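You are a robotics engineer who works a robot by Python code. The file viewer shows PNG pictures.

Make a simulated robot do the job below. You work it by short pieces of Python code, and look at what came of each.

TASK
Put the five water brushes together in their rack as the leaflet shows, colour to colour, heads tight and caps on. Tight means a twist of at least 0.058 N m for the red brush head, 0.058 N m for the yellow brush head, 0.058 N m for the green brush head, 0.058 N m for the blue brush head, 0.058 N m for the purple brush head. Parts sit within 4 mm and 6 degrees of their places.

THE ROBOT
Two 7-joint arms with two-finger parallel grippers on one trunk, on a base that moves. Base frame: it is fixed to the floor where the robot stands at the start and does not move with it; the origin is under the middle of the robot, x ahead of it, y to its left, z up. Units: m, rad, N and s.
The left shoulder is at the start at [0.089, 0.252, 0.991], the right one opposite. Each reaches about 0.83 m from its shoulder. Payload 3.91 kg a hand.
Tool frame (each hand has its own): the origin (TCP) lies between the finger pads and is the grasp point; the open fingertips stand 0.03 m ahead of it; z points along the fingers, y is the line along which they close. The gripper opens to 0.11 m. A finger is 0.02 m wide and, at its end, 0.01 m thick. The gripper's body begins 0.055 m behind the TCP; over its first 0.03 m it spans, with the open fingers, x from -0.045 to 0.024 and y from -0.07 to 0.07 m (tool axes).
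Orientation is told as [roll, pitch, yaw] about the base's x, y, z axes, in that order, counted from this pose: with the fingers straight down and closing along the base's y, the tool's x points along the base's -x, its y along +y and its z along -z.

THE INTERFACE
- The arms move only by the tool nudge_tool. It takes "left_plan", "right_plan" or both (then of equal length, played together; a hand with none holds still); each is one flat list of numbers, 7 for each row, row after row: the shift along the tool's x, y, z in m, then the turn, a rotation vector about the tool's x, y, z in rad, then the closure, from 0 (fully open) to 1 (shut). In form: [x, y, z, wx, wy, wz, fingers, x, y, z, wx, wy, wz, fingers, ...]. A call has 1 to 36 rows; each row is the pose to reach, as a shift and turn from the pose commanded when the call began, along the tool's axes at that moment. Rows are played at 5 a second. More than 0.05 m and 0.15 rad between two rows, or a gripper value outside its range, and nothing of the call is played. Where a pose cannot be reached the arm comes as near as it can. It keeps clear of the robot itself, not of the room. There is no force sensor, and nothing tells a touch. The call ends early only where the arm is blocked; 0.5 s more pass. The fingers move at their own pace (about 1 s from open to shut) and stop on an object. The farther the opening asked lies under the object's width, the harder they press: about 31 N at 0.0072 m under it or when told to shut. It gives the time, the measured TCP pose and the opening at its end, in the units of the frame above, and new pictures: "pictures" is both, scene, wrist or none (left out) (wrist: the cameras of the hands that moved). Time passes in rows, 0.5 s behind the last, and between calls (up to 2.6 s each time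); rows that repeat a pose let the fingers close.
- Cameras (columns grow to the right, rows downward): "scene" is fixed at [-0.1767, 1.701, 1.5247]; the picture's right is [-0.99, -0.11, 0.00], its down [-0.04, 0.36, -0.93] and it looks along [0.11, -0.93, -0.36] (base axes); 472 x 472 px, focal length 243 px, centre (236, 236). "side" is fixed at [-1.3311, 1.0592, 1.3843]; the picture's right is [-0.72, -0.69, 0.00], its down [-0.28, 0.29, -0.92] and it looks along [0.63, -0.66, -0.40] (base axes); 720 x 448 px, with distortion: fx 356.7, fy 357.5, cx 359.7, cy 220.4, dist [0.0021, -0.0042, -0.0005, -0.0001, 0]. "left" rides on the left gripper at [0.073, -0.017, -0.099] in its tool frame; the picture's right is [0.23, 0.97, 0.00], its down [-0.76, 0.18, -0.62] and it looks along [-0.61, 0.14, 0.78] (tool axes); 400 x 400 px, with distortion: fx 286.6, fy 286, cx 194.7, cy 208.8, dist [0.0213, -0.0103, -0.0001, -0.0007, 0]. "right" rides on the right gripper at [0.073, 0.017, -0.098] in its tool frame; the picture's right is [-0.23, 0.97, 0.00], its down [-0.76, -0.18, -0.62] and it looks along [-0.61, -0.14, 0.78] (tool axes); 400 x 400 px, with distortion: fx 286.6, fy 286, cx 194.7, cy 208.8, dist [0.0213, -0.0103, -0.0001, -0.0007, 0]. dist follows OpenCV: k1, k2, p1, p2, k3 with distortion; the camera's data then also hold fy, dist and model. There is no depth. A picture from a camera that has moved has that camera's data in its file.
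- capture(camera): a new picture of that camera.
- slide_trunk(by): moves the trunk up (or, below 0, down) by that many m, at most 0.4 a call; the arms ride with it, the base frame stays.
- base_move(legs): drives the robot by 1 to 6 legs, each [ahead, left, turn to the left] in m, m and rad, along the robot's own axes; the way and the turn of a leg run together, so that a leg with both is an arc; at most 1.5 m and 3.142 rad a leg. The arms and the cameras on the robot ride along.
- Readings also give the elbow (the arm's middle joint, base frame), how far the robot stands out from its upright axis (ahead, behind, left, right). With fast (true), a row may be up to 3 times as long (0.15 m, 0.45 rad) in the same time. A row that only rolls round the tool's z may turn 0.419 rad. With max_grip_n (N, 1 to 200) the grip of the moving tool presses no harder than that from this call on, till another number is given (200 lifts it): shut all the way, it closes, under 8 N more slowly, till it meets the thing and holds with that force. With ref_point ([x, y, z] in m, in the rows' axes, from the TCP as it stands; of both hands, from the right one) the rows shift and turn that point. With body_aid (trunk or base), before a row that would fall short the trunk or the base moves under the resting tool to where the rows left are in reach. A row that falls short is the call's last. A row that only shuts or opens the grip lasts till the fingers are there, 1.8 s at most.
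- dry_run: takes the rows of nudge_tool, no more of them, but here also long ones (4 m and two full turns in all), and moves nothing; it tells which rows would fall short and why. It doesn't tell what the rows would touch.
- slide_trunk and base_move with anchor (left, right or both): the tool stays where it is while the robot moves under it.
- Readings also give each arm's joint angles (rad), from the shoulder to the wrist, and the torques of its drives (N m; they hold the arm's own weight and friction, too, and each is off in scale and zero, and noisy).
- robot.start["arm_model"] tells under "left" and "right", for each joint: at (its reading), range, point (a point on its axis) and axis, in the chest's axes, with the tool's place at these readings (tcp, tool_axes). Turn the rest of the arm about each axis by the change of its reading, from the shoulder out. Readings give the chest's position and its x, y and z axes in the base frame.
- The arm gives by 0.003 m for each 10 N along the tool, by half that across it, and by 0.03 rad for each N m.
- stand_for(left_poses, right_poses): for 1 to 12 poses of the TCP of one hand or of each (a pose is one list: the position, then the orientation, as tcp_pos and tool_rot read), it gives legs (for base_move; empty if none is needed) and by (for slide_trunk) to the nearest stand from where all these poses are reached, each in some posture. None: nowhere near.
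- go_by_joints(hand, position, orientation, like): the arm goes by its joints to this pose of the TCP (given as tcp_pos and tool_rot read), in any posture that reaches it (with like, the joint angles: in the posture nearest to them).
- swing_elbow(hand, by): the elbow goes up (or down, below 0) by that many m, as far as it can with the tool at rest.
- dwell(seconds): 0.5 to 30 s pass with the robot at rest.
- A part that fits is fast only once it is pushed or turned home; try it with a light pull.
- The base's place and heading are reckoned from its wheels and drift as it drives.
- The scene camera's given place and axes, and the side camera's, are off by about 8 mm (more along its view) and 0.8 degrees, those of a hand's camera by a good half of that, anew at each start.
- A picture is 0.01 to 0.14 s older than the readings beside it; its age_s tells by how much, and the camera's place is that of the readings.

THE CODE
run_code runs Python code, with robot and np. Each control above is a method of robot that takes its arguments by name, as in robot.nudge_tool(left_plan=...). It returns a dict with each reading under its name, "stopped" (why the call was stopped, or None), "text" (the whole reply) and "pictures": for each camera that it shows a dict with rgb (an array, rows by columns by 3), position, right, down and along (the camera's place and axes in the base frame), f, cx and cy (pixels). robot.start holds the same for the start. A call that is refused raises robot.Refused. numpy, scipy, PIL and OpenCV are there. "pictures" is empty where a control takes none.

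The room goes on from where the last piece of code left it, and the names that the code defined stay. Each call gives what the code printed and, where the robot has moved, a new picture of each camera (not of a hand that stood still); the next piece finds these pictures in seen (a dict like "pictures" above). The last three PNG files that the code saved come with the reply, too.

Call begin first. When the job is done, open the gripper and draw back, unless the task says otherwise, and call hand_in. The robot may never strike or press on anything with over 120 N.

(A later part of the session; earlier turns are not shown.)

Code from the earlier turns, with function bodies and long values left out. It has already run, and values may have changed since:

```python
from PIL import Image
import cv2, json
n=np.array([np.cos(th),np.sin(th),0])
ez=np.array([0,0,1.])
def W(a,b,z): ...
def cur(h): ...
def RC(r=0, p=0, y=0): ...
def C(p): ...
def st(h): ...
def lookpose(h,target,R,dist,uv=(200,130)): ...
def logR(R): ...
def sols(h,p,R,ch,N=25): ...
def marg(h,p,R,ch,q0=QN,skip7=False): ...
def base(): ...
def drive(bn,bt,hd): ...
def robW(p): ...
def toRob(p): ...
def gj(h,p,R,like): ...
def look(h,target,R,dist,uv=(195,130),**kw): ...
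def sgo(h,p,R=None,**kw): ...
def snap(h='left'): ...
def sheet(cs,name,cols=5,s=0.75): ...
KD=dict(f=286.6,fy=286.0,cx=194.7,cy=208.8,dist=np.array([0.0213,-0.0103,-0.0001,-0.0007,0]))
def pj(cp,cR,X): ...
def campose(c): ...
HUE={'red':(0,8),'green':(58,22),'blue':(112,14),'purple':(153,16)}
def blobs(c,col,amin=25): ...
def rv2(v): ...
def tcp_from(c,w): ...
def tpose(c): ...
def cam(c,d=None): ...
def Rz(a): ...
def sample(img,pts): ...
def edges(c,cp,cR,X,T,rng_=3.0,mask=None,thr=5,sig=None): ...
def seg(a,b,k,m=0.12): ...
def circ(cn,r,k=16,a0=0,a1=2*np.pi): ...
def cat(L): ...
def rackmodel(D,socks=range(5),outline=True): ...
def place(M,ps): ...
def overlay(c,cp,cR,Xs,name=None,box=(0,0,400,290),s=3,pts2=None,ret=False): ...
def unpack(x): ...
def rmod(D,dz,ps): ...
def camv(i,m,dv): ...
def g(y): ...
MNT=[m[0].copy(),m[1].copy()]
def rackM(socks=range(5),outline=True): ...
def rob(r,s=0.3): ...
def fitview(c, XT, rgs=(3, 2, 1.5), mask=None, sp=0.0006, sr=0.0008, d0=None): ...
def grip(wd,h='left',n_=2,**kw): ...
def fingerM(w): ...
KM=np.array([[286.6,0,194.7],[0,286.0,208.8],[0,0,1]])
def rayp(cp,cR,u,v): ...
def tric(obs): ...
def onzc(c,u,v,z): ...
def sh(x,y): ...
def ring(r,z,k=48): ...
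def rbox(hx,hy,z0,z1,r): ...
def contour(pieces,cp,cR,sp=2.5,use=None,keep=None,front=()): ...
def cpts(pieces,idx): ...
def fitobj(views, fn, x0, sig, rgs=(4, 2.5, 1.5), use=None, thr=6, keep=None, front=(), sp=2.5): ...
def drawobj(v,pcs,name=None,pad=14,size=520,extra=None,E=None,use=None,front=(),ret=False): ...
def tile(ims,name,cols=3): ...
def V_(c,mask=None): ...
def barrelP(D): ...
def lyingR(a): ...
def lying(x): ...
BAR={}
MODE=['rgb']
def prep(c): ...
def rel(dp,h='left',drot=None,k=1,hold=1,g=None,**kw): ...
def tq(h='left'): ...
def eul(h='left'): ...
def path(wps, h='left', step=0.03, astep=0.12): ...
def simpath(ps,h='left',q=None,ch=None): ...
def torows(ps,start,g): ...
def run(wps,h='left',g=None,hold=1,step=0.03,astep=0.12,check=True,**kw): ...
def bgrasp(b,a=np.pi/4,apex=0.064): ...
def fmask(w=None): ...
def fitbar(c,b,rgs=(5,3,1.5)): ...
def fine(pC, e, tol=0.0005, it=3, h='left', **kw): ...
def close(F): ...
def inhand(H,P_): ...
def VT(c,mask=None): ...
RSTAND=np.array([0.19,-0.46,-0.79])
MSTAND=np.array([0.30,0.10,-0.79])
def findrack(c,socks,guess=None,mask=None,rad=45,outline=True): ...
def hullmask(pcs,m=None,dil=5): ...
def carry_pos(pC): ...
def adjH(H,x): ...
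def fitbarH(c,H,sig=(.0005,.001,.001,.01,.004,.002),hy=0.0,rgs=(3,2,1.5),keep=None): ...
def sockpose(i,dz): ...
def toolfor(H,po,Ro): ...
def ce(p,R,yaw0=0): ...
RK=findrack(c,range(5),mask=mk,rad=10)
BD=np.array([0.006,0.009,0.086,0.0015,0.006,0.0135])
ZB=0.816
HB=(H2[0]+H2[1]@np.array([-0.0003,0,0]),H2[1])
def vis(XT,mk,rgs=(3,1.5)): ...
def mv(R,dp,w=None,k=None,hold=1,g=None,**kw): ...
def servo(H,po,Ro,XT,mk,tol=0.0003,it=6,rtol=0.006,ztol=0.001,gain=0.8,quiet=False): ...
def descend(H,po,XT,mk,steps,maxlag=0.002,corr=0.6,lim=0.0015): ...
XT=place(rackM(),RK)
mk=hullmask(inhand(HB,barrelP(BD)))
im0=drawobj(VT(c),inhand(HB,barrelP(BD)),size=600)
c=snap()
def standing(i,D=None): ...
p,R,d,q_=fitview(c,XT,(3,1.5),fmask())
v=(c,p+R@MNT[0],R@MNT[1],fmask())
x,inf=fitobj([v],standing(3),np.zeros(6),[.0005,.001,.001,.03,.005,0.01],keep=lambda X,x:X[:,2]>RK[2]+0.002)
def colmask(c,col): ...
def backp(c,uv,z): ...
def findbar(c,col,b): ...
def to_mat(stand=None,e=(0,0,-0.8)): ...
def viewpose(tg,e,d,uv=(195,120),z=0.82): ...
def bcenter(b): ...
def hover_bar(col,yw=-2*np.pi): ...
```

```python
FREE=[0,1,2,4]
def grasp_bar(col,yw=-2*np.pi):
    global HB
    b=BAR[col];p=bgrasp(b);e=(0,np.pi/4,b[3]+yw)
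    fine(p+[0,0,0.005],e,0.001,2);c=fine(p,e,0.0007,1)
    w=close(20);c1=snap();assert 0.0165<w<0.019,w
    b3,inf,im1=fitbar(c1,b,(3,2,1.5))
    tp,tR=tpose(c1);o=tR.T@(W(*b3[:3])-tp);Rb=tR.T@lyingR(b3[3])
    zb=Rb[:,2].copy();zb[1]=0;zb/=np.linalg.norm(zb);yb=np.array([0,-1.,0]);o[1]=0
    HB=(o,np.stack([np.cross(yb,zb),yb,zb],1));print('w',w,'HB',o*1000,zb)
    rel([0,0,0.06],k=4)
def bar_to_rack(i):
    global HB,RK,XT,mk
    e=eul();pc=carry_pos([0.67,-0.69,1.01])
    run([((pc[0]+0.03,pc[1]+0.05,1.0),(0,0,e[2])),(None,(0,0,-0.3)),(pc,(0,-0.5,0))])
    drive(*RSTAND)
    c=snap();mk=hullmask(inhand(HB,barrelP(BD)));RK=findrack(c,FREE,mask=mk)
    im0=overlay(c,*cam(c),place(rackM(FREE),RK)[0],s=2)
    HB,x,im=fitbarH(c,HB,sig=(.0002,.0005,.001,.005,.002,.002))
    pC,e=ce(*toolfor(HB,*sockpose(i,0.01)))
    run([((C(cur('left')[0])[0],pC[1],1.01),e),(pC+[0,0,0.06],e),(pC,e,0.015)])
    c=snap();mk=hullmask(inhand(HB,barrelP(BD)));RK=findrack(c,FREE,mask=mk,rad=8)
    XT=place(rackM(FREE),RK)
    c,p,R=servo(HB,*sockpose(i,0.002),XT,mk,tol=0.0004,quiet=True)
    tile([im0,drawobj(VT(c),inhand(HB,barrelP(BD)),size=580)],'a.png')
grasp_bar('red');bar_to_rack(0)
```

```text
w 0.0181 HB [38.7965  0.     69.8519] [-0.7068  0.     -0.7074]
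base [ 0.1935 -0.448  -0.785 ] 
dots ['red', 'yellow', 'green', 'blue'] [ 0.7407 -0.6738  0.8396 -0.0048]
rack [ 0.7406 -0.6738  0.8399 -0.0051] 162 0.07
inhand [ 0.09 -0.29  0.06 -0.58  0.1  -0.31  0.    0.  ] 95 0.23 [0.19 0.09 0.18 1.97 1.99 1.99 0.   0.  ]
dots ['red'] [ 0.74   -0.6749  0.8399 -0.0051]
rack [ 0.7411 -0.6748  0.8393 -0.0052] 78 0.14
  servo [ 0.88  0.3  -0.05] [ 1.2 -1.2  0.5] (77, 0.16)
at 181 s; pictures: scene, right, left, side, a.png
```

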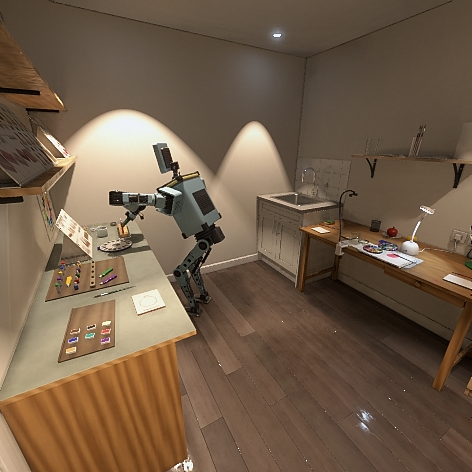

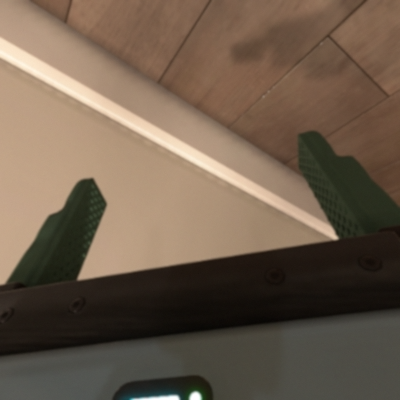

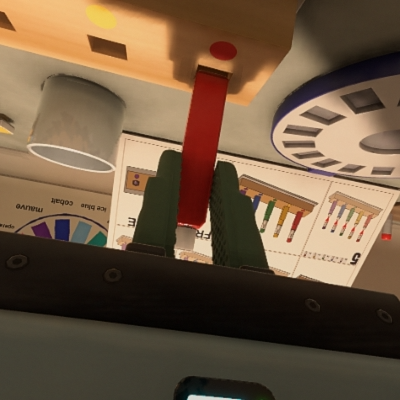

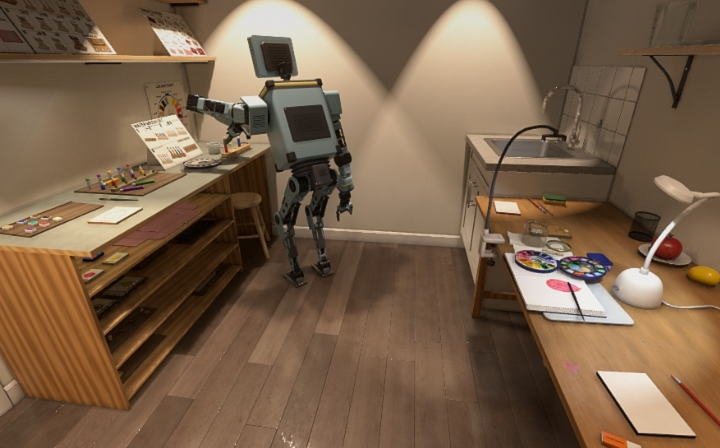

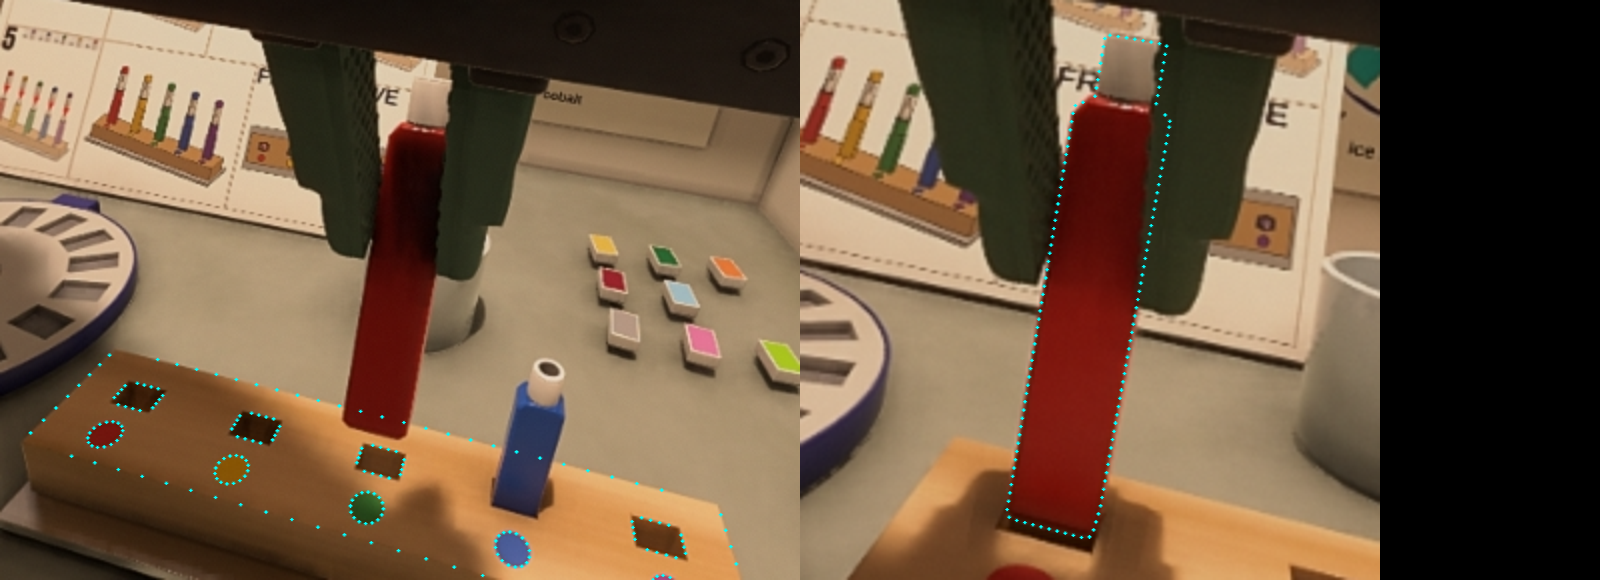

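```python
def insert_bar(i):
    c,p,R=servo(HB,*sockpose(i,0.002),XT,mk,tol=0.0005,gain=0.55,quiet=True)
    po=sockpose(i,0)[0]
    c,p,R,lag=descend(HB,po,XT,mk,[0.002,0.003,0.004,0.005,0.005,0.005,0.003],maxlag=0.0018,corr=0.4)
    dz=(p+R@HB[0]-po)[2]
    if dz>-0.023: print('NOT IN',dz);drawobj(VT(c),inhand(HB,barrelP(BD)),'a.png',size=700);return False
    c,p,R,lag=descend(HB,po,XT,mk,[0.0015]*4,maxlag=0.0009,corr=0.4)
    if lag>0.0012: mv(R,ez*(lag-0.0007))
    grip(0.024,max_grip_n=20);grip(0.04)
    p,R=cur('left');mv(R,-n*0.045+ez*0.025,k=4)
    if i in FREE: FREE.remove(i)
    c=snap();MODE[0]='rgb';p,R,d,q_=fitview(c,XT,(3,1.5),fmask());v=(c,p+R@MNT[0],R@MNT[1],fmask())
    x,inf=fitobj([v],standing(i),np.zeros(6),[.0005,.001,.001,.03,.005,0.01],keep=lambda X,x:X[:,2]>RK[2]+0.002);print(x*1000,inf['n'],inf['med'])
    drawobj(v,standing(i)(x),'a.png',size=500);return True
insert_bar(0)
```

```text
servo [-0.49 -0.24  0.05] [ 2.5 -1.3  0.8] (73, 0.13)
  at [ 0.16 -0.64 -0.17] lag -0.1 [12.58 -1.66  5.71  0.72 -0.63 -0.53] (73, 0.17)
  at [-0.58 -0.21 -2.44] lag 0.6 [12.48 -2.07  6.29  0.7  -0.63 -0.41] (74, 0.13)
  at [-0.61 -0.15 -6.4 ] lag 0.7 [12.91 -1.62  5.48  1.19 -0.72 -0.43] (70, 0.18)
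  at [ -0.4   -0.27 -11.05] lag 1.0 [12.86 -0.92  6.01  0.62 -0.95 -0.35] (65, 0.18)
  at [ -0.47  -0.3  -16.14] lag 0.9 [12.93 -0.37  5.64  0.5  -1.   -0.62] (58, 0.16)
  at [ -0.28  -0.27 -21.89] lag 0.2 [12.92 -0.92  5.75  0.2  -0.79 -0.64] (56, 0.16)
  at [ -0.36  -0.13 -25.25] lag -0.2 [13.21 -0.95  5.5   0.31 -0.89 -0.66] (57, 0.21)
  at [ -0.34  -0.08 -26.02] lag 0.7 [12.81 -0.57  5.07  0.18 -0.97 -0.69] (58, 0.15)
  at [ -0.49   0.05 -27.76] lag 0.5 [13.17 -0.81  5.65  0.45 -0.81 -0.72] (56, 0.17)
  at [ -0.51   0.06 -28.24] lag 1.5 [13.14 -0.52  5.45  0.61 -0.82 -0.74] (56, 0.17)
[ 0.3129 -0.0116 -0.3695 -2.9733  1.9633 -8.0529] 82 0.38
at 193 s; pictures: scene, left, side, a.png
```

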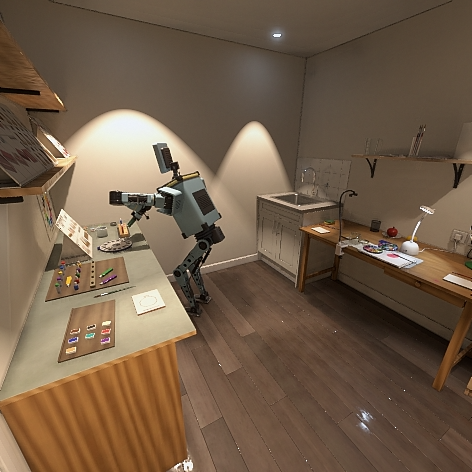

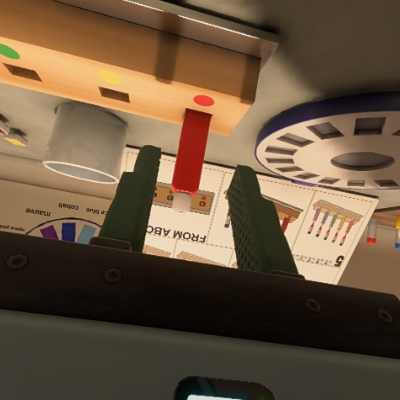

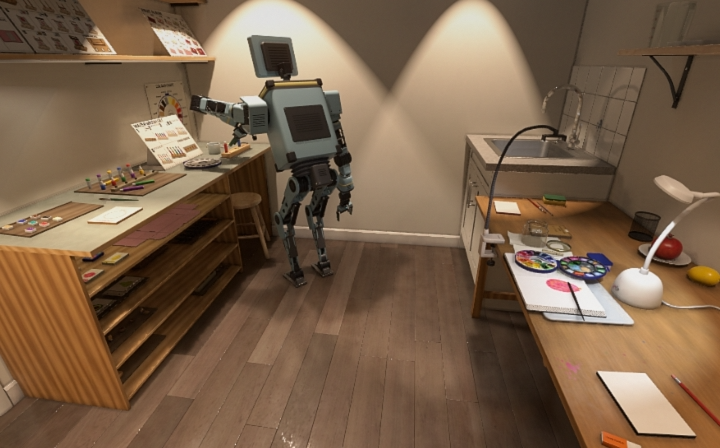

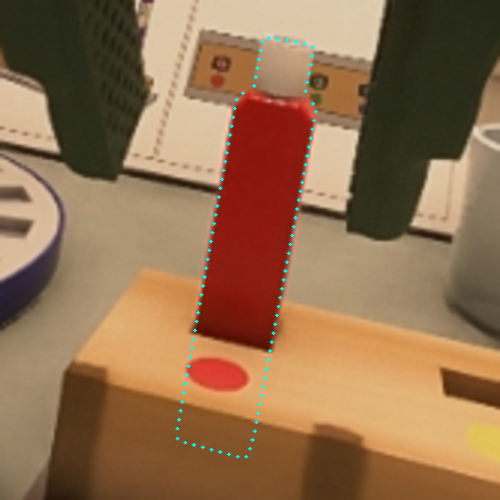

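```python
def relay_look(col):
    b=BAR[col];e=(0,0,b[3]-np.pi)
    pv,_=viewpose(bcenter(b),e,0.235,(195,110));p0=C(cur('left')[0]);run([((p0[0],p0[1],max(p0[2],0.96)),None),((pv[0],pv[1],max(pv[2],0.96)),None),(None,e),(pv,e)],g=0.0)
    c=snap();b=findbar(c,col,b);b,inf,im0=fitbar(c,b);print(b,inf['n'],inf['med']);BAR[col]=b;return im0
def relay(col,foot,zb=0.047):
    b=BAR[col];u=np.array([np.cos(b[3]),np.sin(b[3])]);p=np.r_[b[:2]+zb*u,0.8397];e=(0,0,b[3]-np.pi)
    run([(p+[0,0,0.09],e)],g=1-0.032/0.11);run([(p+[0,0,0.065],e)]);fine(p+[0,0,0.06],e,0.001,1);run([(p+[0,0,0.018],e,0.012)])
    c=snap();b2,inf,im=fitbar(c,b,(3,2,1.5));print(b2,inf['n'],inf['med'])
    assert np.linalg.norm(b2[:2]-b[:2])<0.004
    fine(p+[0,0,0.004],e,0.001,1);fine(p,e,0.0008,1)
    w=close(20);assert 0.0165<w<0.019,w
    rel([0,0,0.09],k=6)
    q=np.array([foot[0]-zb,foot[1],0.8402]);e=(0,0,0)
    run([((q[0],q[1],0.93),None),(None,e),(q+[0,0,0.012],e,0.015)]);fine(q+[0,0,0.003],e,0.001,1);fine(q,e,0.0008,1)
    grip(0.032);rel([0,0,0.08],k=4);BAR[col]=np.array([foot[0],foot[1],ZB,np.pi]);return im
to_mat()
im0=relay_look('green');im1=relay('green',(0.915,-0.125));im2=relay_look('purple');tile([im0,im1,im2],'a.png')
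```

```text
base [ 0.2882  0.091  -0.776 ] 
blob green [0.848 0.015] 0.846 len 0.0881
[0.8493 0.0157 0.816  0.8575] 119 0.22
[0.8509 0.0151 0.816  0.872 ] 154 0.24
blob purple [0.8286 0.1193] 0.588 len 0.0883
[0.8318 0.1142 0.816  0.6653] 120 0.32
at 227 s; pictures: scene, right, left, side, a.png
```

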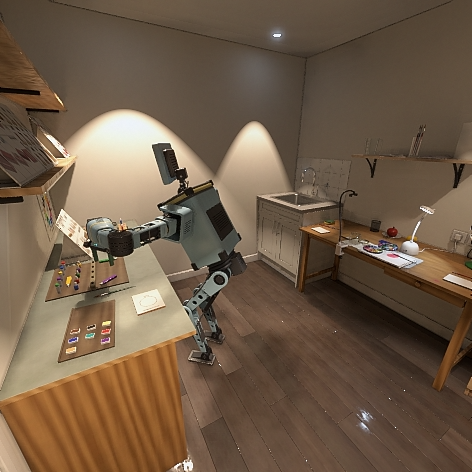

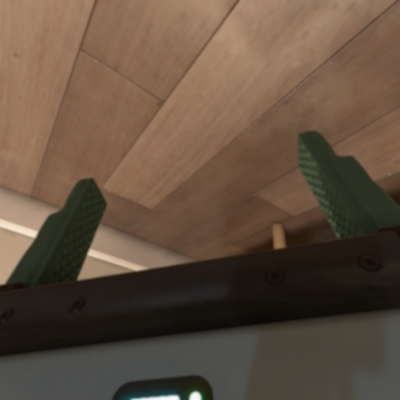

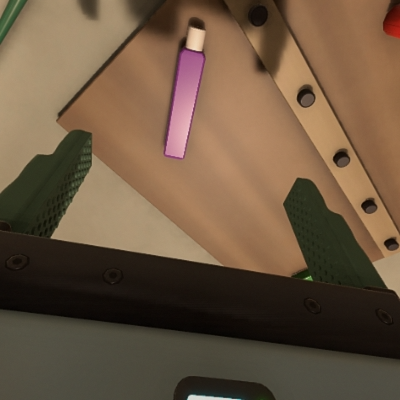

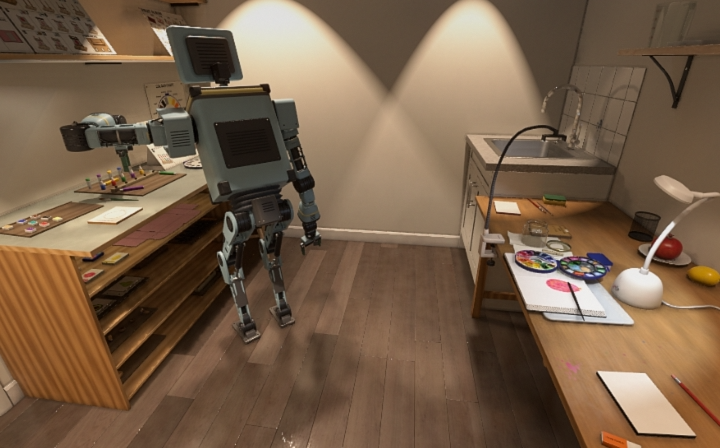

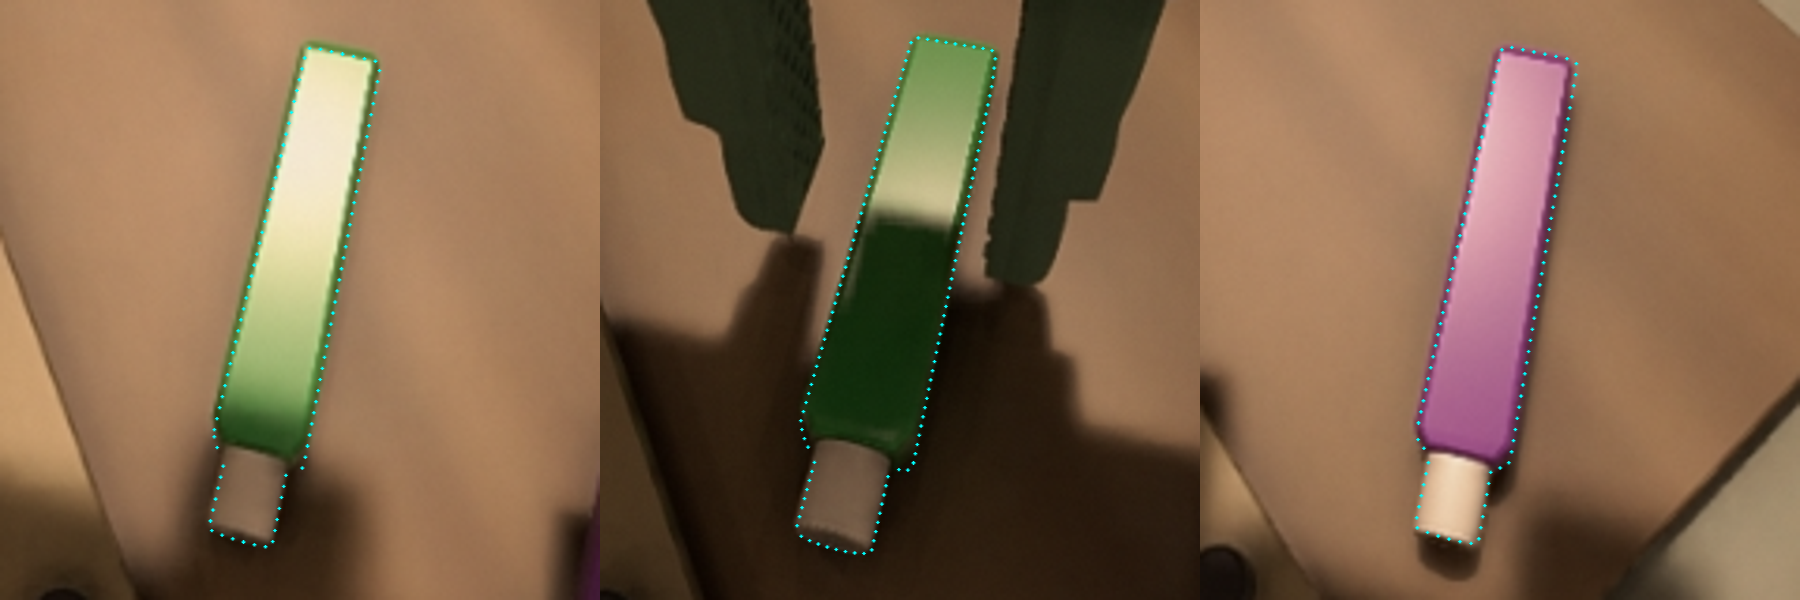

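```python
im1=relay('purple',(0.915,-0.06))
BAR['yellow'][:2]+=[-0.003,0.011]
im2=relay_look('yellow');tile([im1,im2],'a.png');st('left')
```

```text
[0.8329 0.1143 0.816  0.6794] 154 0.29
blob yellow [1.0643 0.0157] 1.599 len 0.0898
[1.0641 0.0156 0.816  1.595 ] 116 0.18
left C [1.064  0.0663 0.9451] rpy [-0.001  0.004 -1.546] w 0.1099 q [2.157, 1.03, -1.672, 1.131, 1.621, -1.574, -0.674] elb [0.8447 0.2791 1.1337]
at 247 s; pictures: scene, left, side, a.png
```

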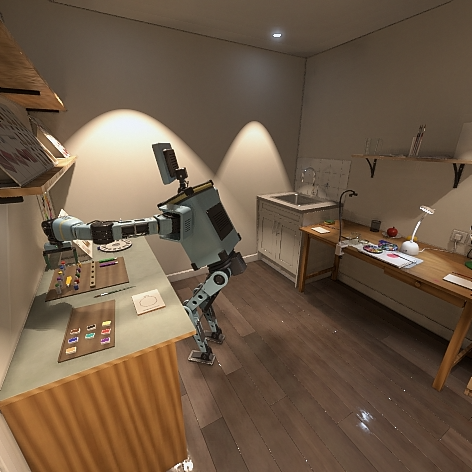

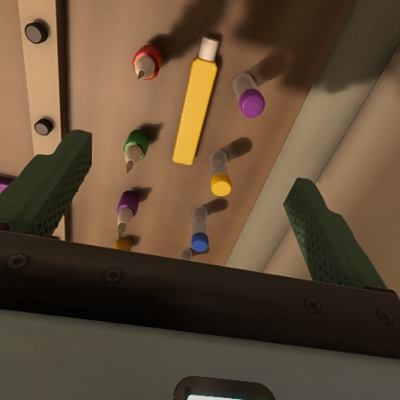

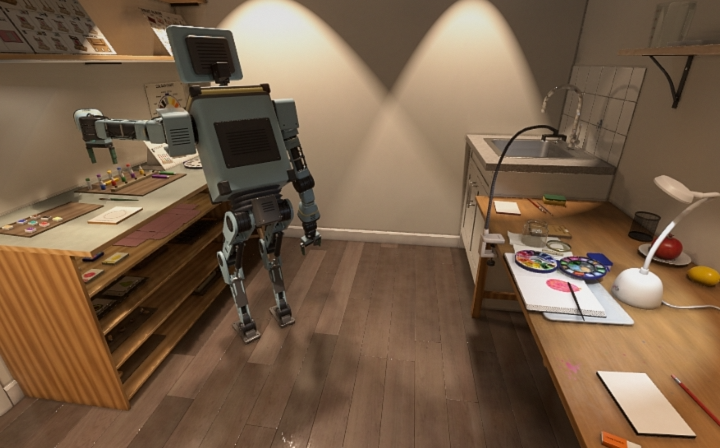

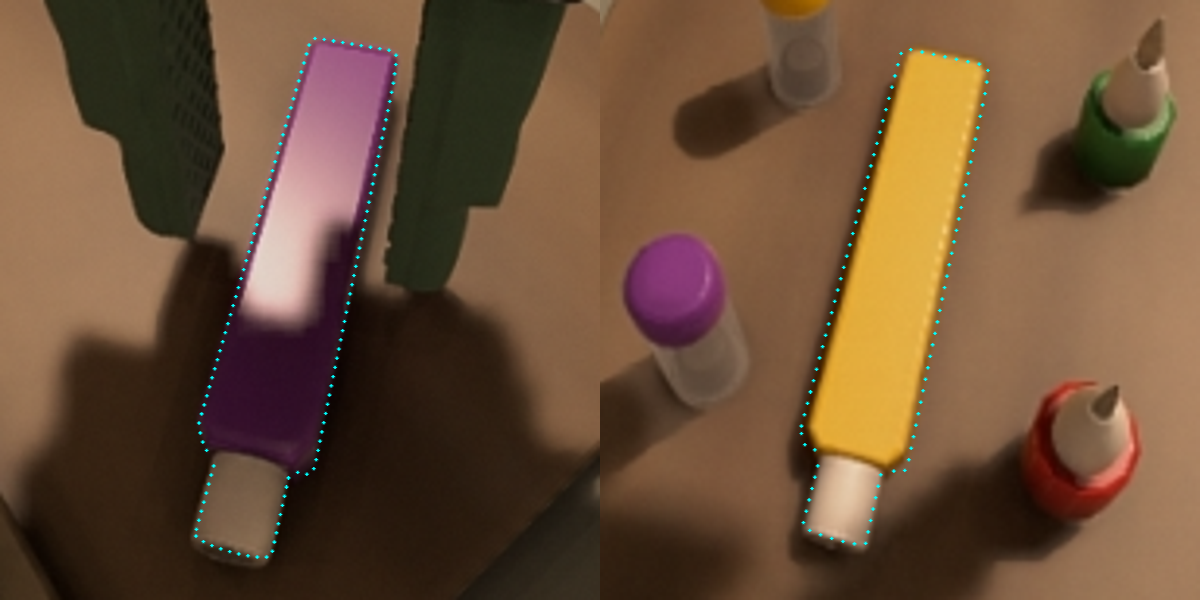

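```python
im1=relay('yellow',(0.915,0.005),zb=0.042)
run([((0.87,0.0,0.97),None)])
hover_bar('yellow');im1.save('b.png')
```

```text
[1.0659 0.0151 0.816  1.6054] 150 0.43
blob yellow [0.9153 0.0067] 3.12 len 0.0914
[0.9153 0.0047 0.816  3.1436] 103 0.18
[0.9154 0.0042 0.816  3.1354] 128 0.26
at 270 s; pictures: scene, left, side, a.png, b.png
```

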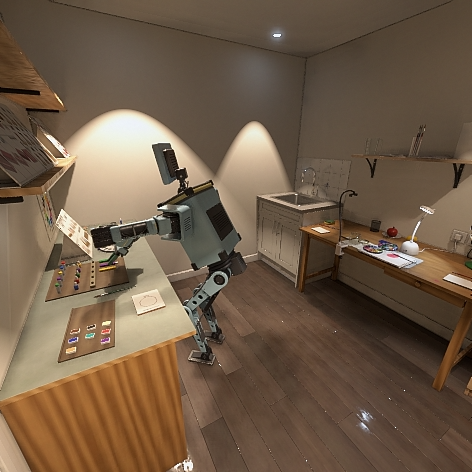

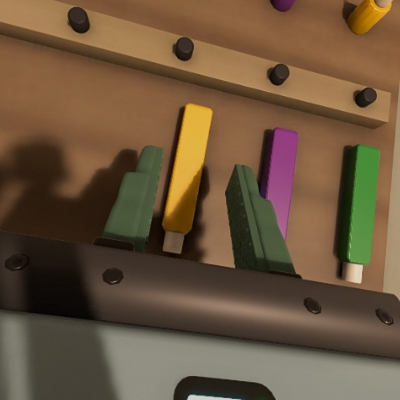

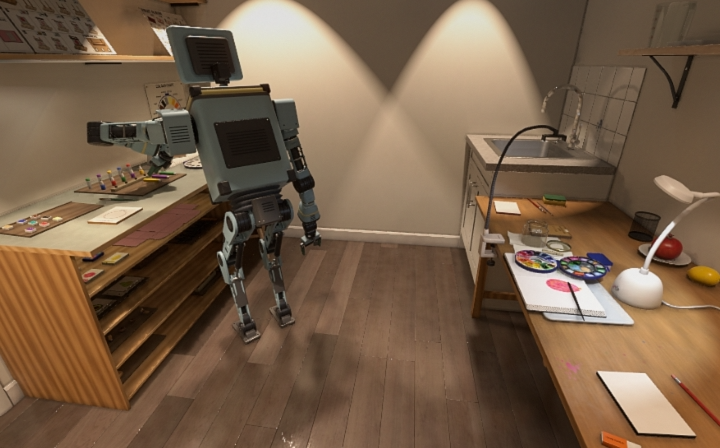

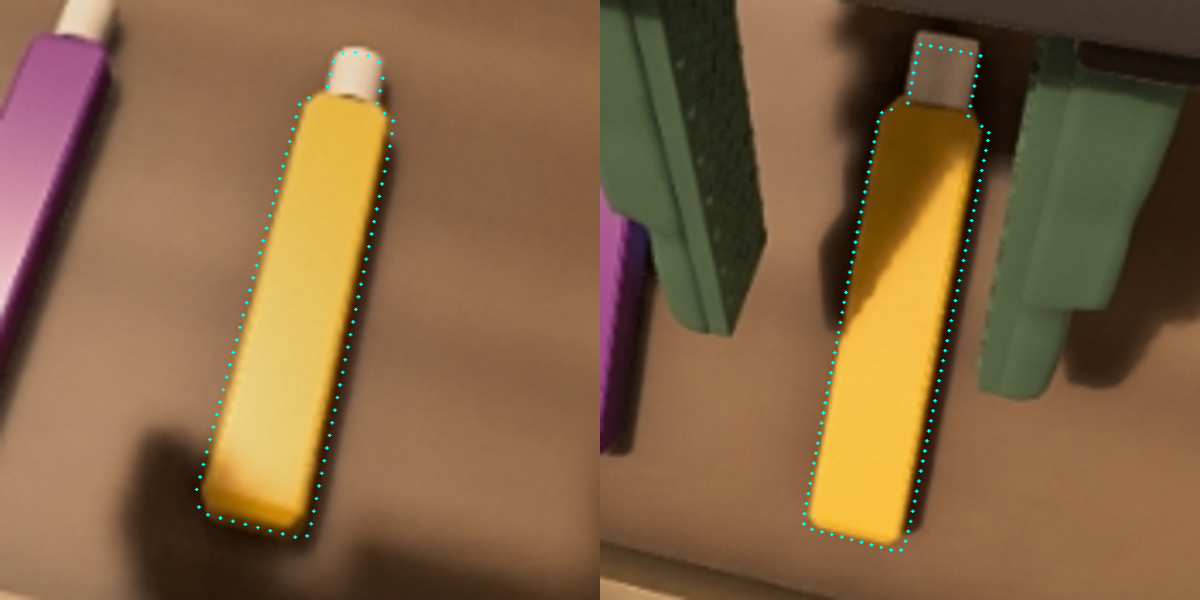

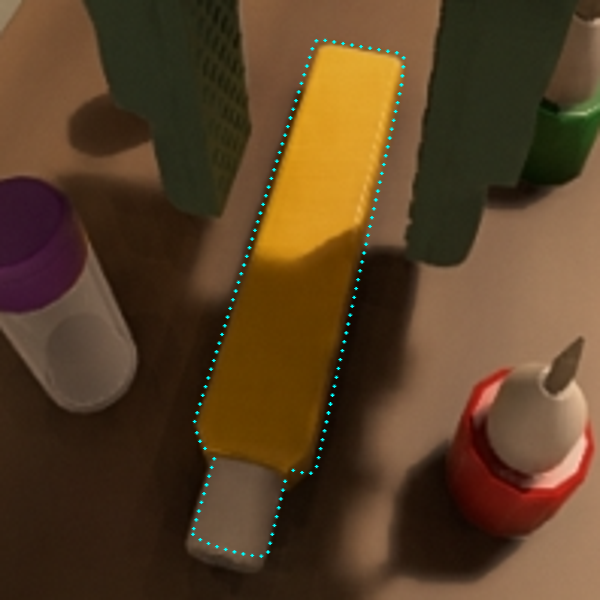

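```python
grasp_bar('yellow');bar_to_rack(1)
```

```text
w 0.0179 HB [39.2159  0.     69.4941] [-0.7053  0.     -0.7089]
base [ 0.2067 -0.4533 -0.758 ] 
dots ['red', 'yellow', 'green', 'blue'] [ 0.741  -0.6739  0.8393 -0.0034]
rack [ 0.7409 -0.674   0.8393 -0.007 ] 129 0.07
inhand [-0.   -0.34  0.81 -1.67 -0.01 -0.2   0.    0.  ] 93 0.18 [0.19 0.09 0.17 2.03 1.99 1.99 0.   0.  ]
dots ['red', 'yellow'] [ 0.7411 -0.6729  0.8393 -0.0066]
rack [ 0.7413 -0.673   0.8396 -0.0043] 91 0.08
  servo 1 [0.07 0.18 0.26] [-0.4 -0.2 -0.4] (92, 0.13)
at 288 s; pictures: scene, right, left, side, a.png
```

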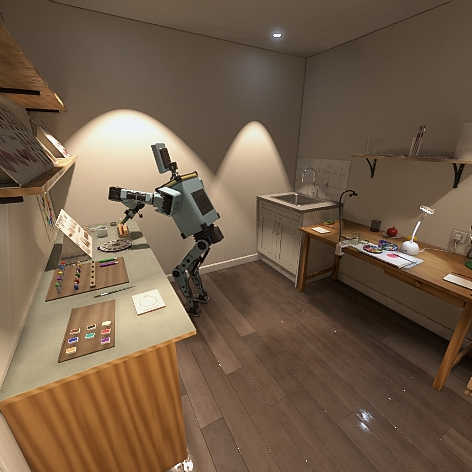

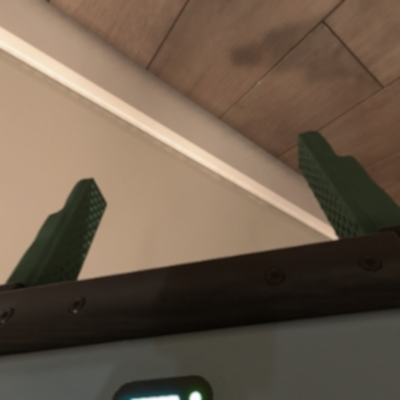

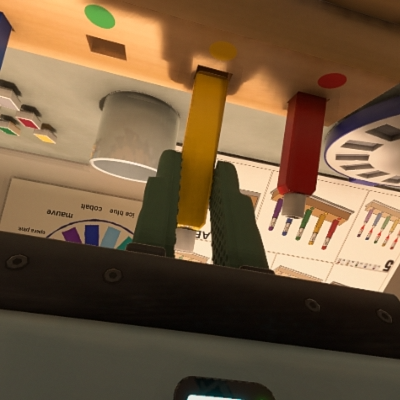

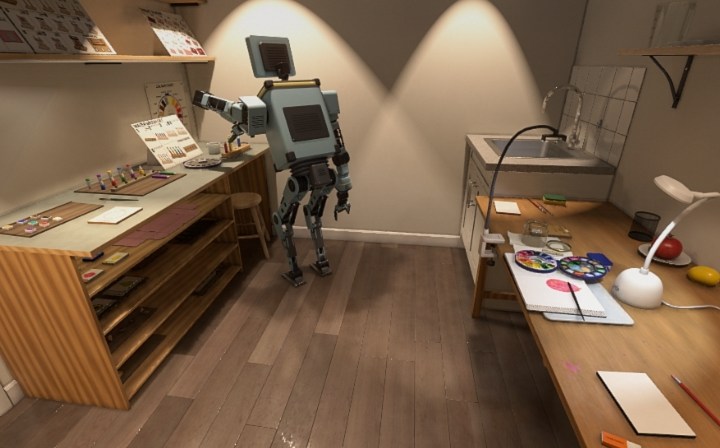

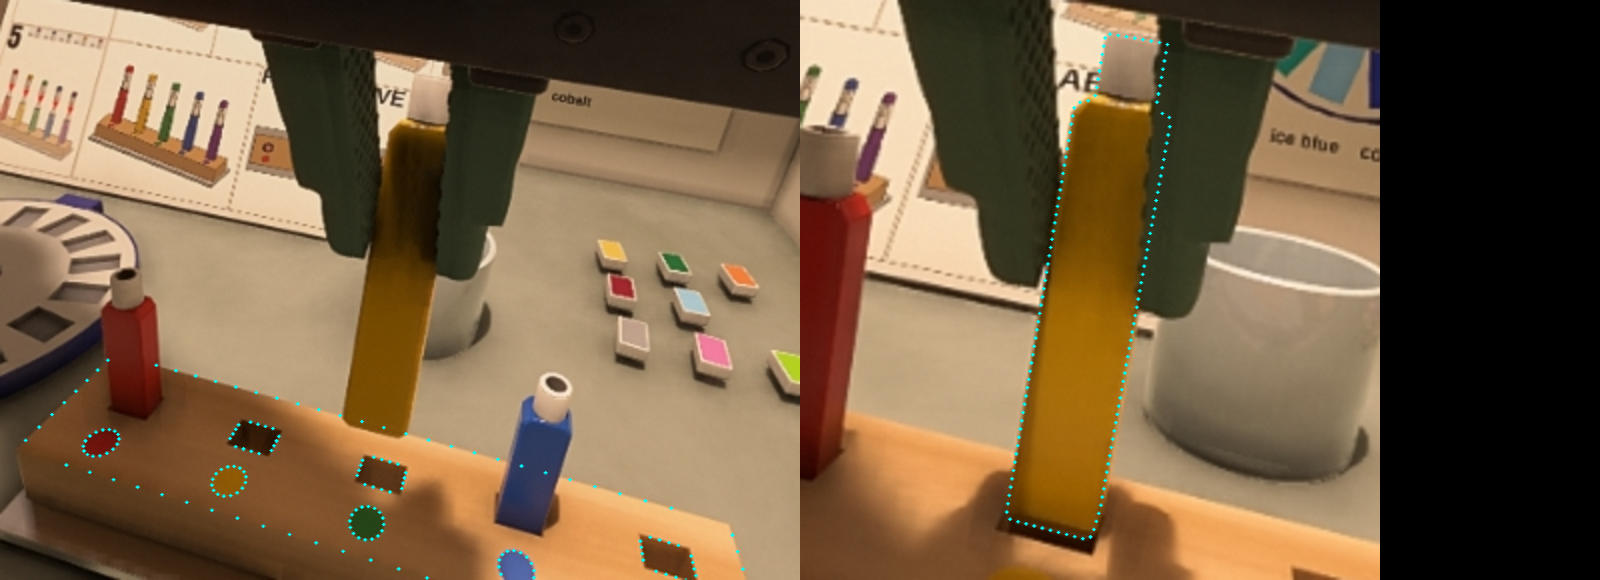

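```python
if insert_bar(1):
    Image.open('a.png').save('b.png')
    to_mat();hover_bar('purple')
```

```text
servo 0 [0.08 0.18 0.26] [-0.4 -0.2 -0.4] (92, 0.13)
  at [ 0.28  0.73 -0.52] lag -0.3 [14.69 -0.38  6.23  0.58 -0.58 -0.39] (89, 0.16)
  at [-0.38  0.32 -3.66] lag -0.4 [15.   -1.07  6.3  -0.25 -0.72 -0.75] (87, 0.12)
  at [-0.33 -0.03 -7.66] lag -0.4 [14.22 -0.61  5.91  0.2  -0.64 -0.45] (85, 0.12)
  at [ -0.19  -0.22 -13.11] lag -0.9 [15.04 -0.11  6.32  0.07 -0.83 -0.53] (79, 0.13)
  at [ -0.28  -0.28 -17.67] lag -0.4 [15.09 -0.26  6.43  0.07 -0.82 -0.45] (77, 0.13)
  at [ -0.34  -0.29 -22.28] lag -0.0 [14.75 -0.72  6.02 -0.06 -0.87 -0.46] (76, 0.1)
  at [ -0.42  -0.29 -25.25] lag 0.0 [14.98 -0.57  5.95  0.47 -0.73 -0.47] (76, 0.12)
  at [ -0.25  -0.28 -26.73] lag 0.0 [15.11 -0.76  6.16  0.64 -0.62 -0.48] (76, 0.14)
  at [ -0.34  -0.3  -28.49] lag -0.2 [15.03 -0.57  5.98  0.95 -0.41 -0.45] (76, 0.12)
  at [ -0.33  -0.3  -28.51] lag 1.2 [13.64  0.25  4.91  0.79 -0.4  -0.24] (77, 0.13)
[ 0.3295  0.1531 -0.4021 -4.7703  2.1316 -8.2797] 83 0.36
base [ 0.3031  0.0901 -0.752 ] 
blob purple [ 0.9199 -0.0592] 3.185 len 0.0891
[ 0.9202 -0.0617  0.816   3.1534] 104 0.12
[ 0.9192 -0.0621  0.816   3.1566] 129 0.18
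at 311 s; pictures: scene, right, left, side, b.png, a.png
```

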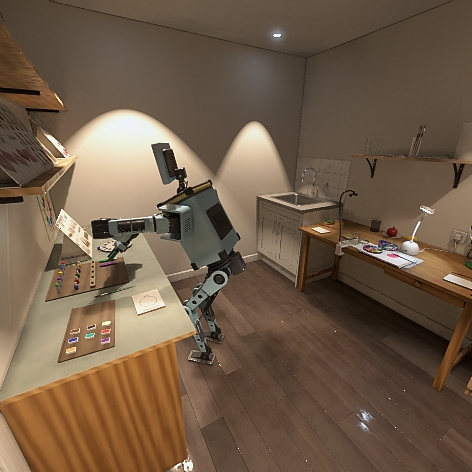

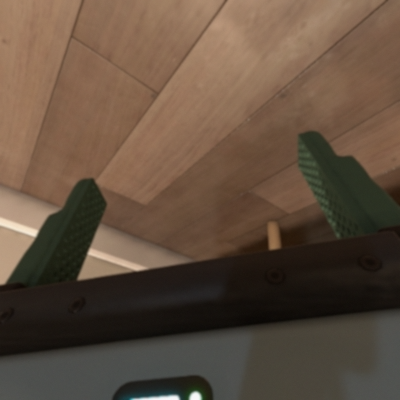

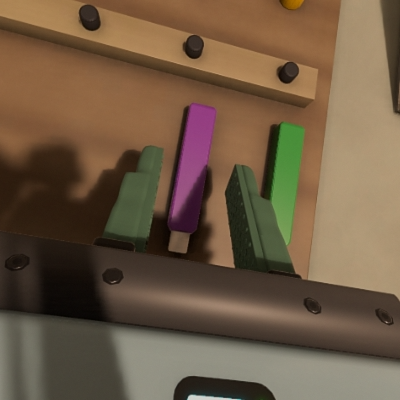

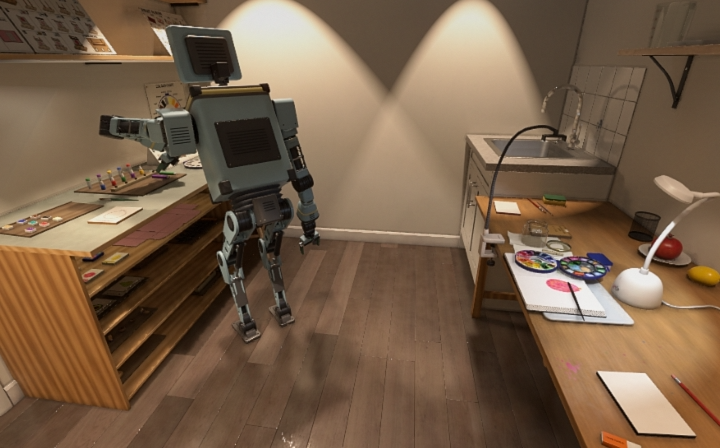

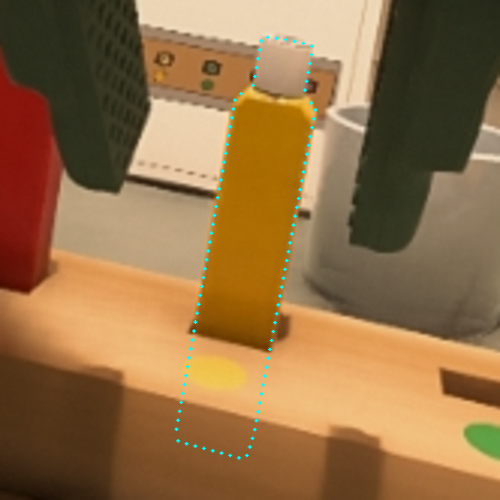

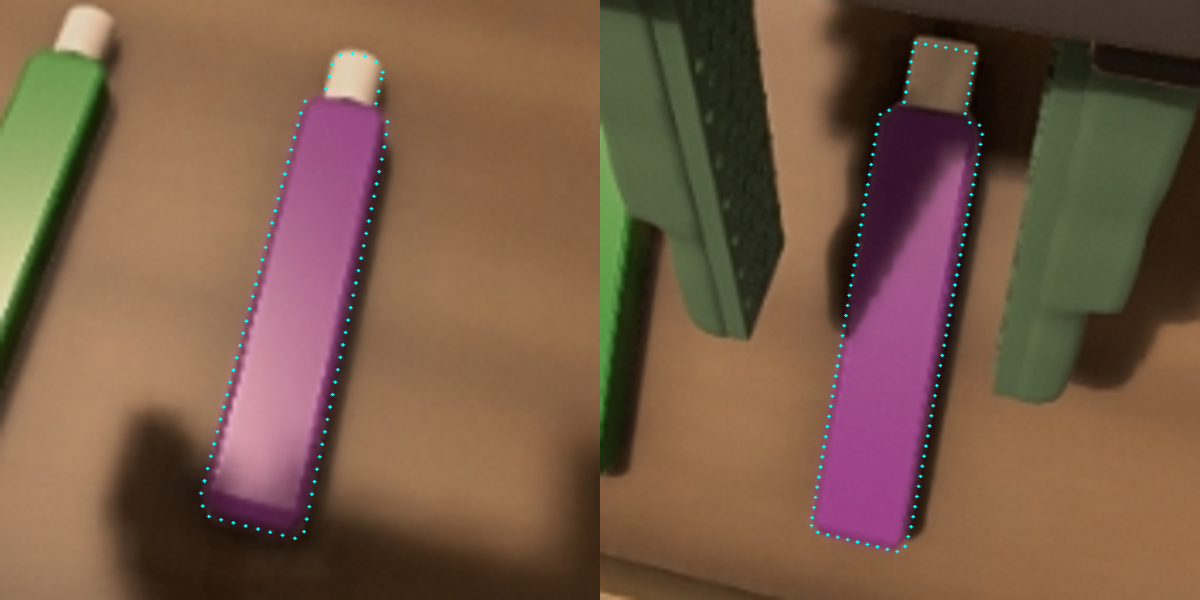

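```python
grasp_bar('purple');bar_to_rack(4)
```

```text
w 0.0182 HB [38.7496  0.     69.1125] [-0.7113  0.     -0.7028]
base [ 0.1922 -0.4491 -0.754 ] 
dots ['red', 'yellow', 'green', 'blue', 'purple'] [ 0.747  -0.6719  0.8396  0.0002]
rack [ 0.7463 -0.6721  0.8403 -0.0041] 127 0.08
inhand [ 0.09 -0.11  0.27  0.53  0.08 -0.19  0.    0.  ] 95 0.19 [0.18 0.09 0.15 1.87 1.99 1.99 0.   0.  ]
dots ['blue', 'purple'] [ 0.7448 -0.6718  0.8403 -0.0044]
rack [ 0.7456 -0.6715  0.8399 -0.0035] 69 0.14
  servo 4 [-0.29  0.25  0.08] [-3.6  1.7 -2.1] (61, 0.11)
at 331 s; pictures: scene, right, left, side, a.png
```

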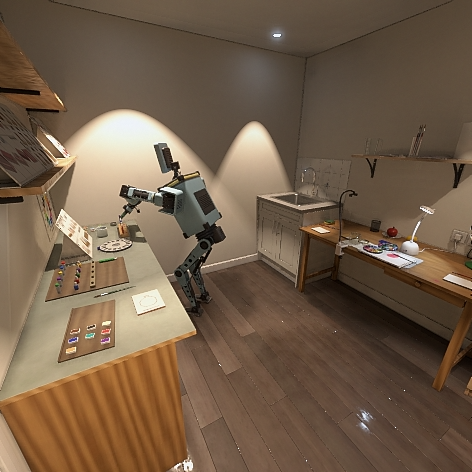

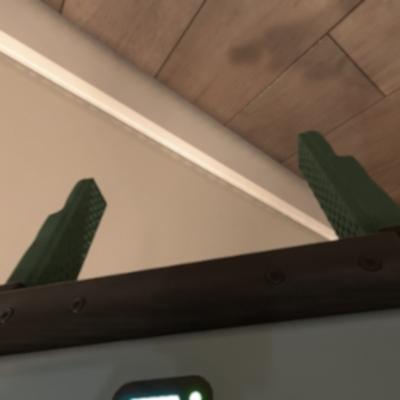

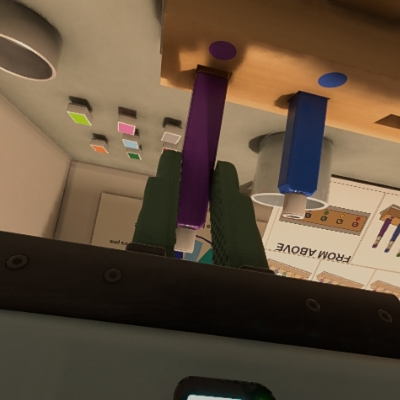

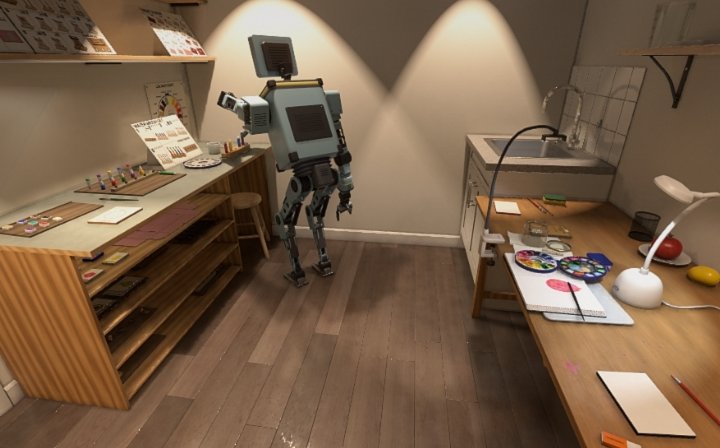

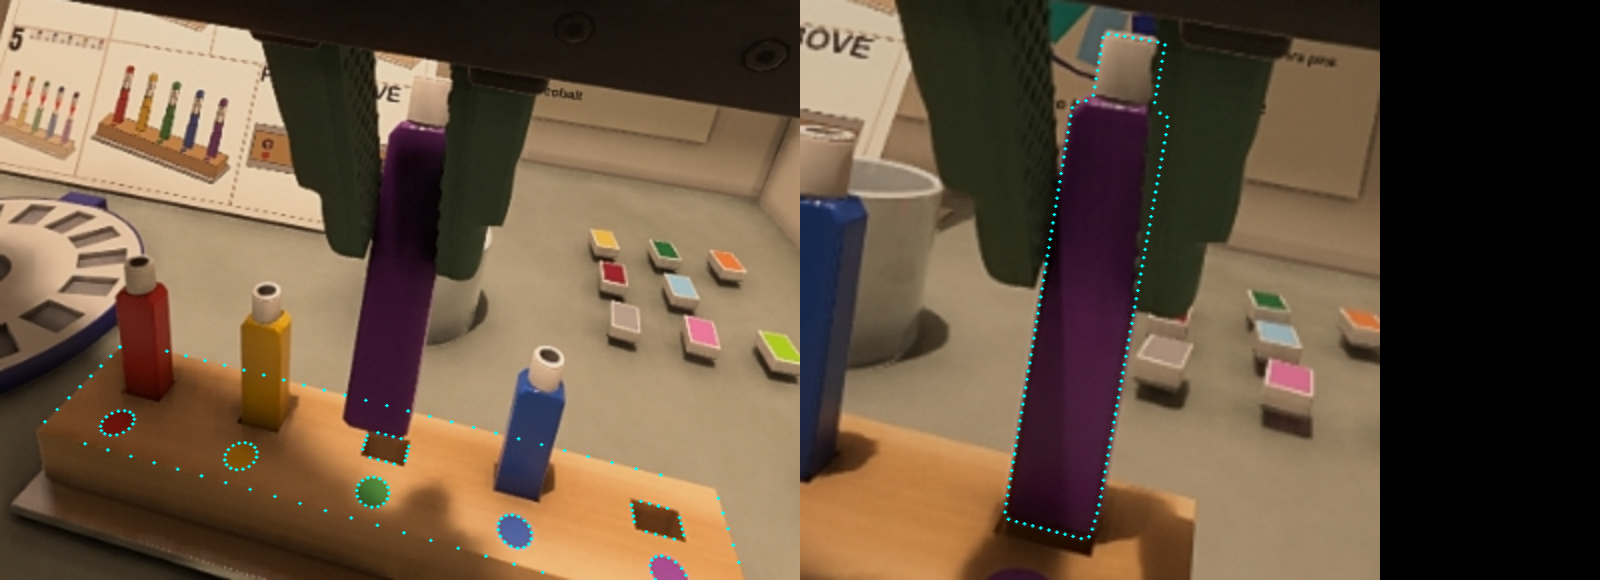

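```python
if insert_bar(4):
    Image.open('a.png').save('b.png')
    to_mat();hover_bar('green')
```

```text
servo 0 [-0.29  0.25  0.08] [-3.6  1.7 -2.2] (61, 0.12)
  at [-0.66  0.11 -0.36] lag -0.3 [18.14  1.52  6.5  -1.74 -0.73 -0.23] (59, 0.15)
  at [-0.44  0.5  -4.05] lag -1.0 [18.95  2.43  6.31 -2.46 -0.96 -0.43] (60, 0.17)
  at [-0.67 -0.19 -6.89] lag 0.2 [19.39  1.91  5.84 -1.72 -1.13 -0.42] (56, 0.17)
  at [ -0.14   0.   -12.37] lag -0.3 [19.98  3.29  6.2  -2.33 -1.24 -0.69] (52, 0.12)
  at [ -0.32  -0.53 -17.25] lag -0.2 [18.94  1.58  5.51 -2.12 -1.04 -0.45] (47, 0.17)
  at [ -0.33   0.28 -22.37] lag -0.3 [19.01  2.63  5.36 -1.77 -1.1  -0.56] (46, 0.17)
  at [  0.05   0.64 -24.85] lag 0.2 [18.66  2.28  5.08 -1.88 -0.94 -0.58] (46, 0.21)
  at [ -0.64   0.09 -26.33] lag 0.0 [19.49  1.63  5.52 -2.09 -1.03 -0.46] (49, 0.16)
  at [ -0.15  -0.22 -27.81] lag 0.0 [19.05  1.66  5.56 -1.72 -0.99 -0.43] (49, 0.19)
  at [ -0.18  -0.27 -27.83] lag 1.5 [17.79  2.13  4.78 -2.48 -0.83 -0.43] (49, 0.17)
[ 0.3177  0.1421  0.0735 -0.7619  1.9255 -8.4268] 84 0.33
base [ 0.3045  0.0894 -0.759 ] 
blob green [ 0.9261 -0.1245] 3.167 len 0.0895
[ 0.9276 -0.1257  0.816   3.156 ] 108 0.13
[ 0.9256 -0.1254  0.816   3.1619] 126 0.14
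at 355 s; pictures: scene, right, left, side, b.png, a.png
```

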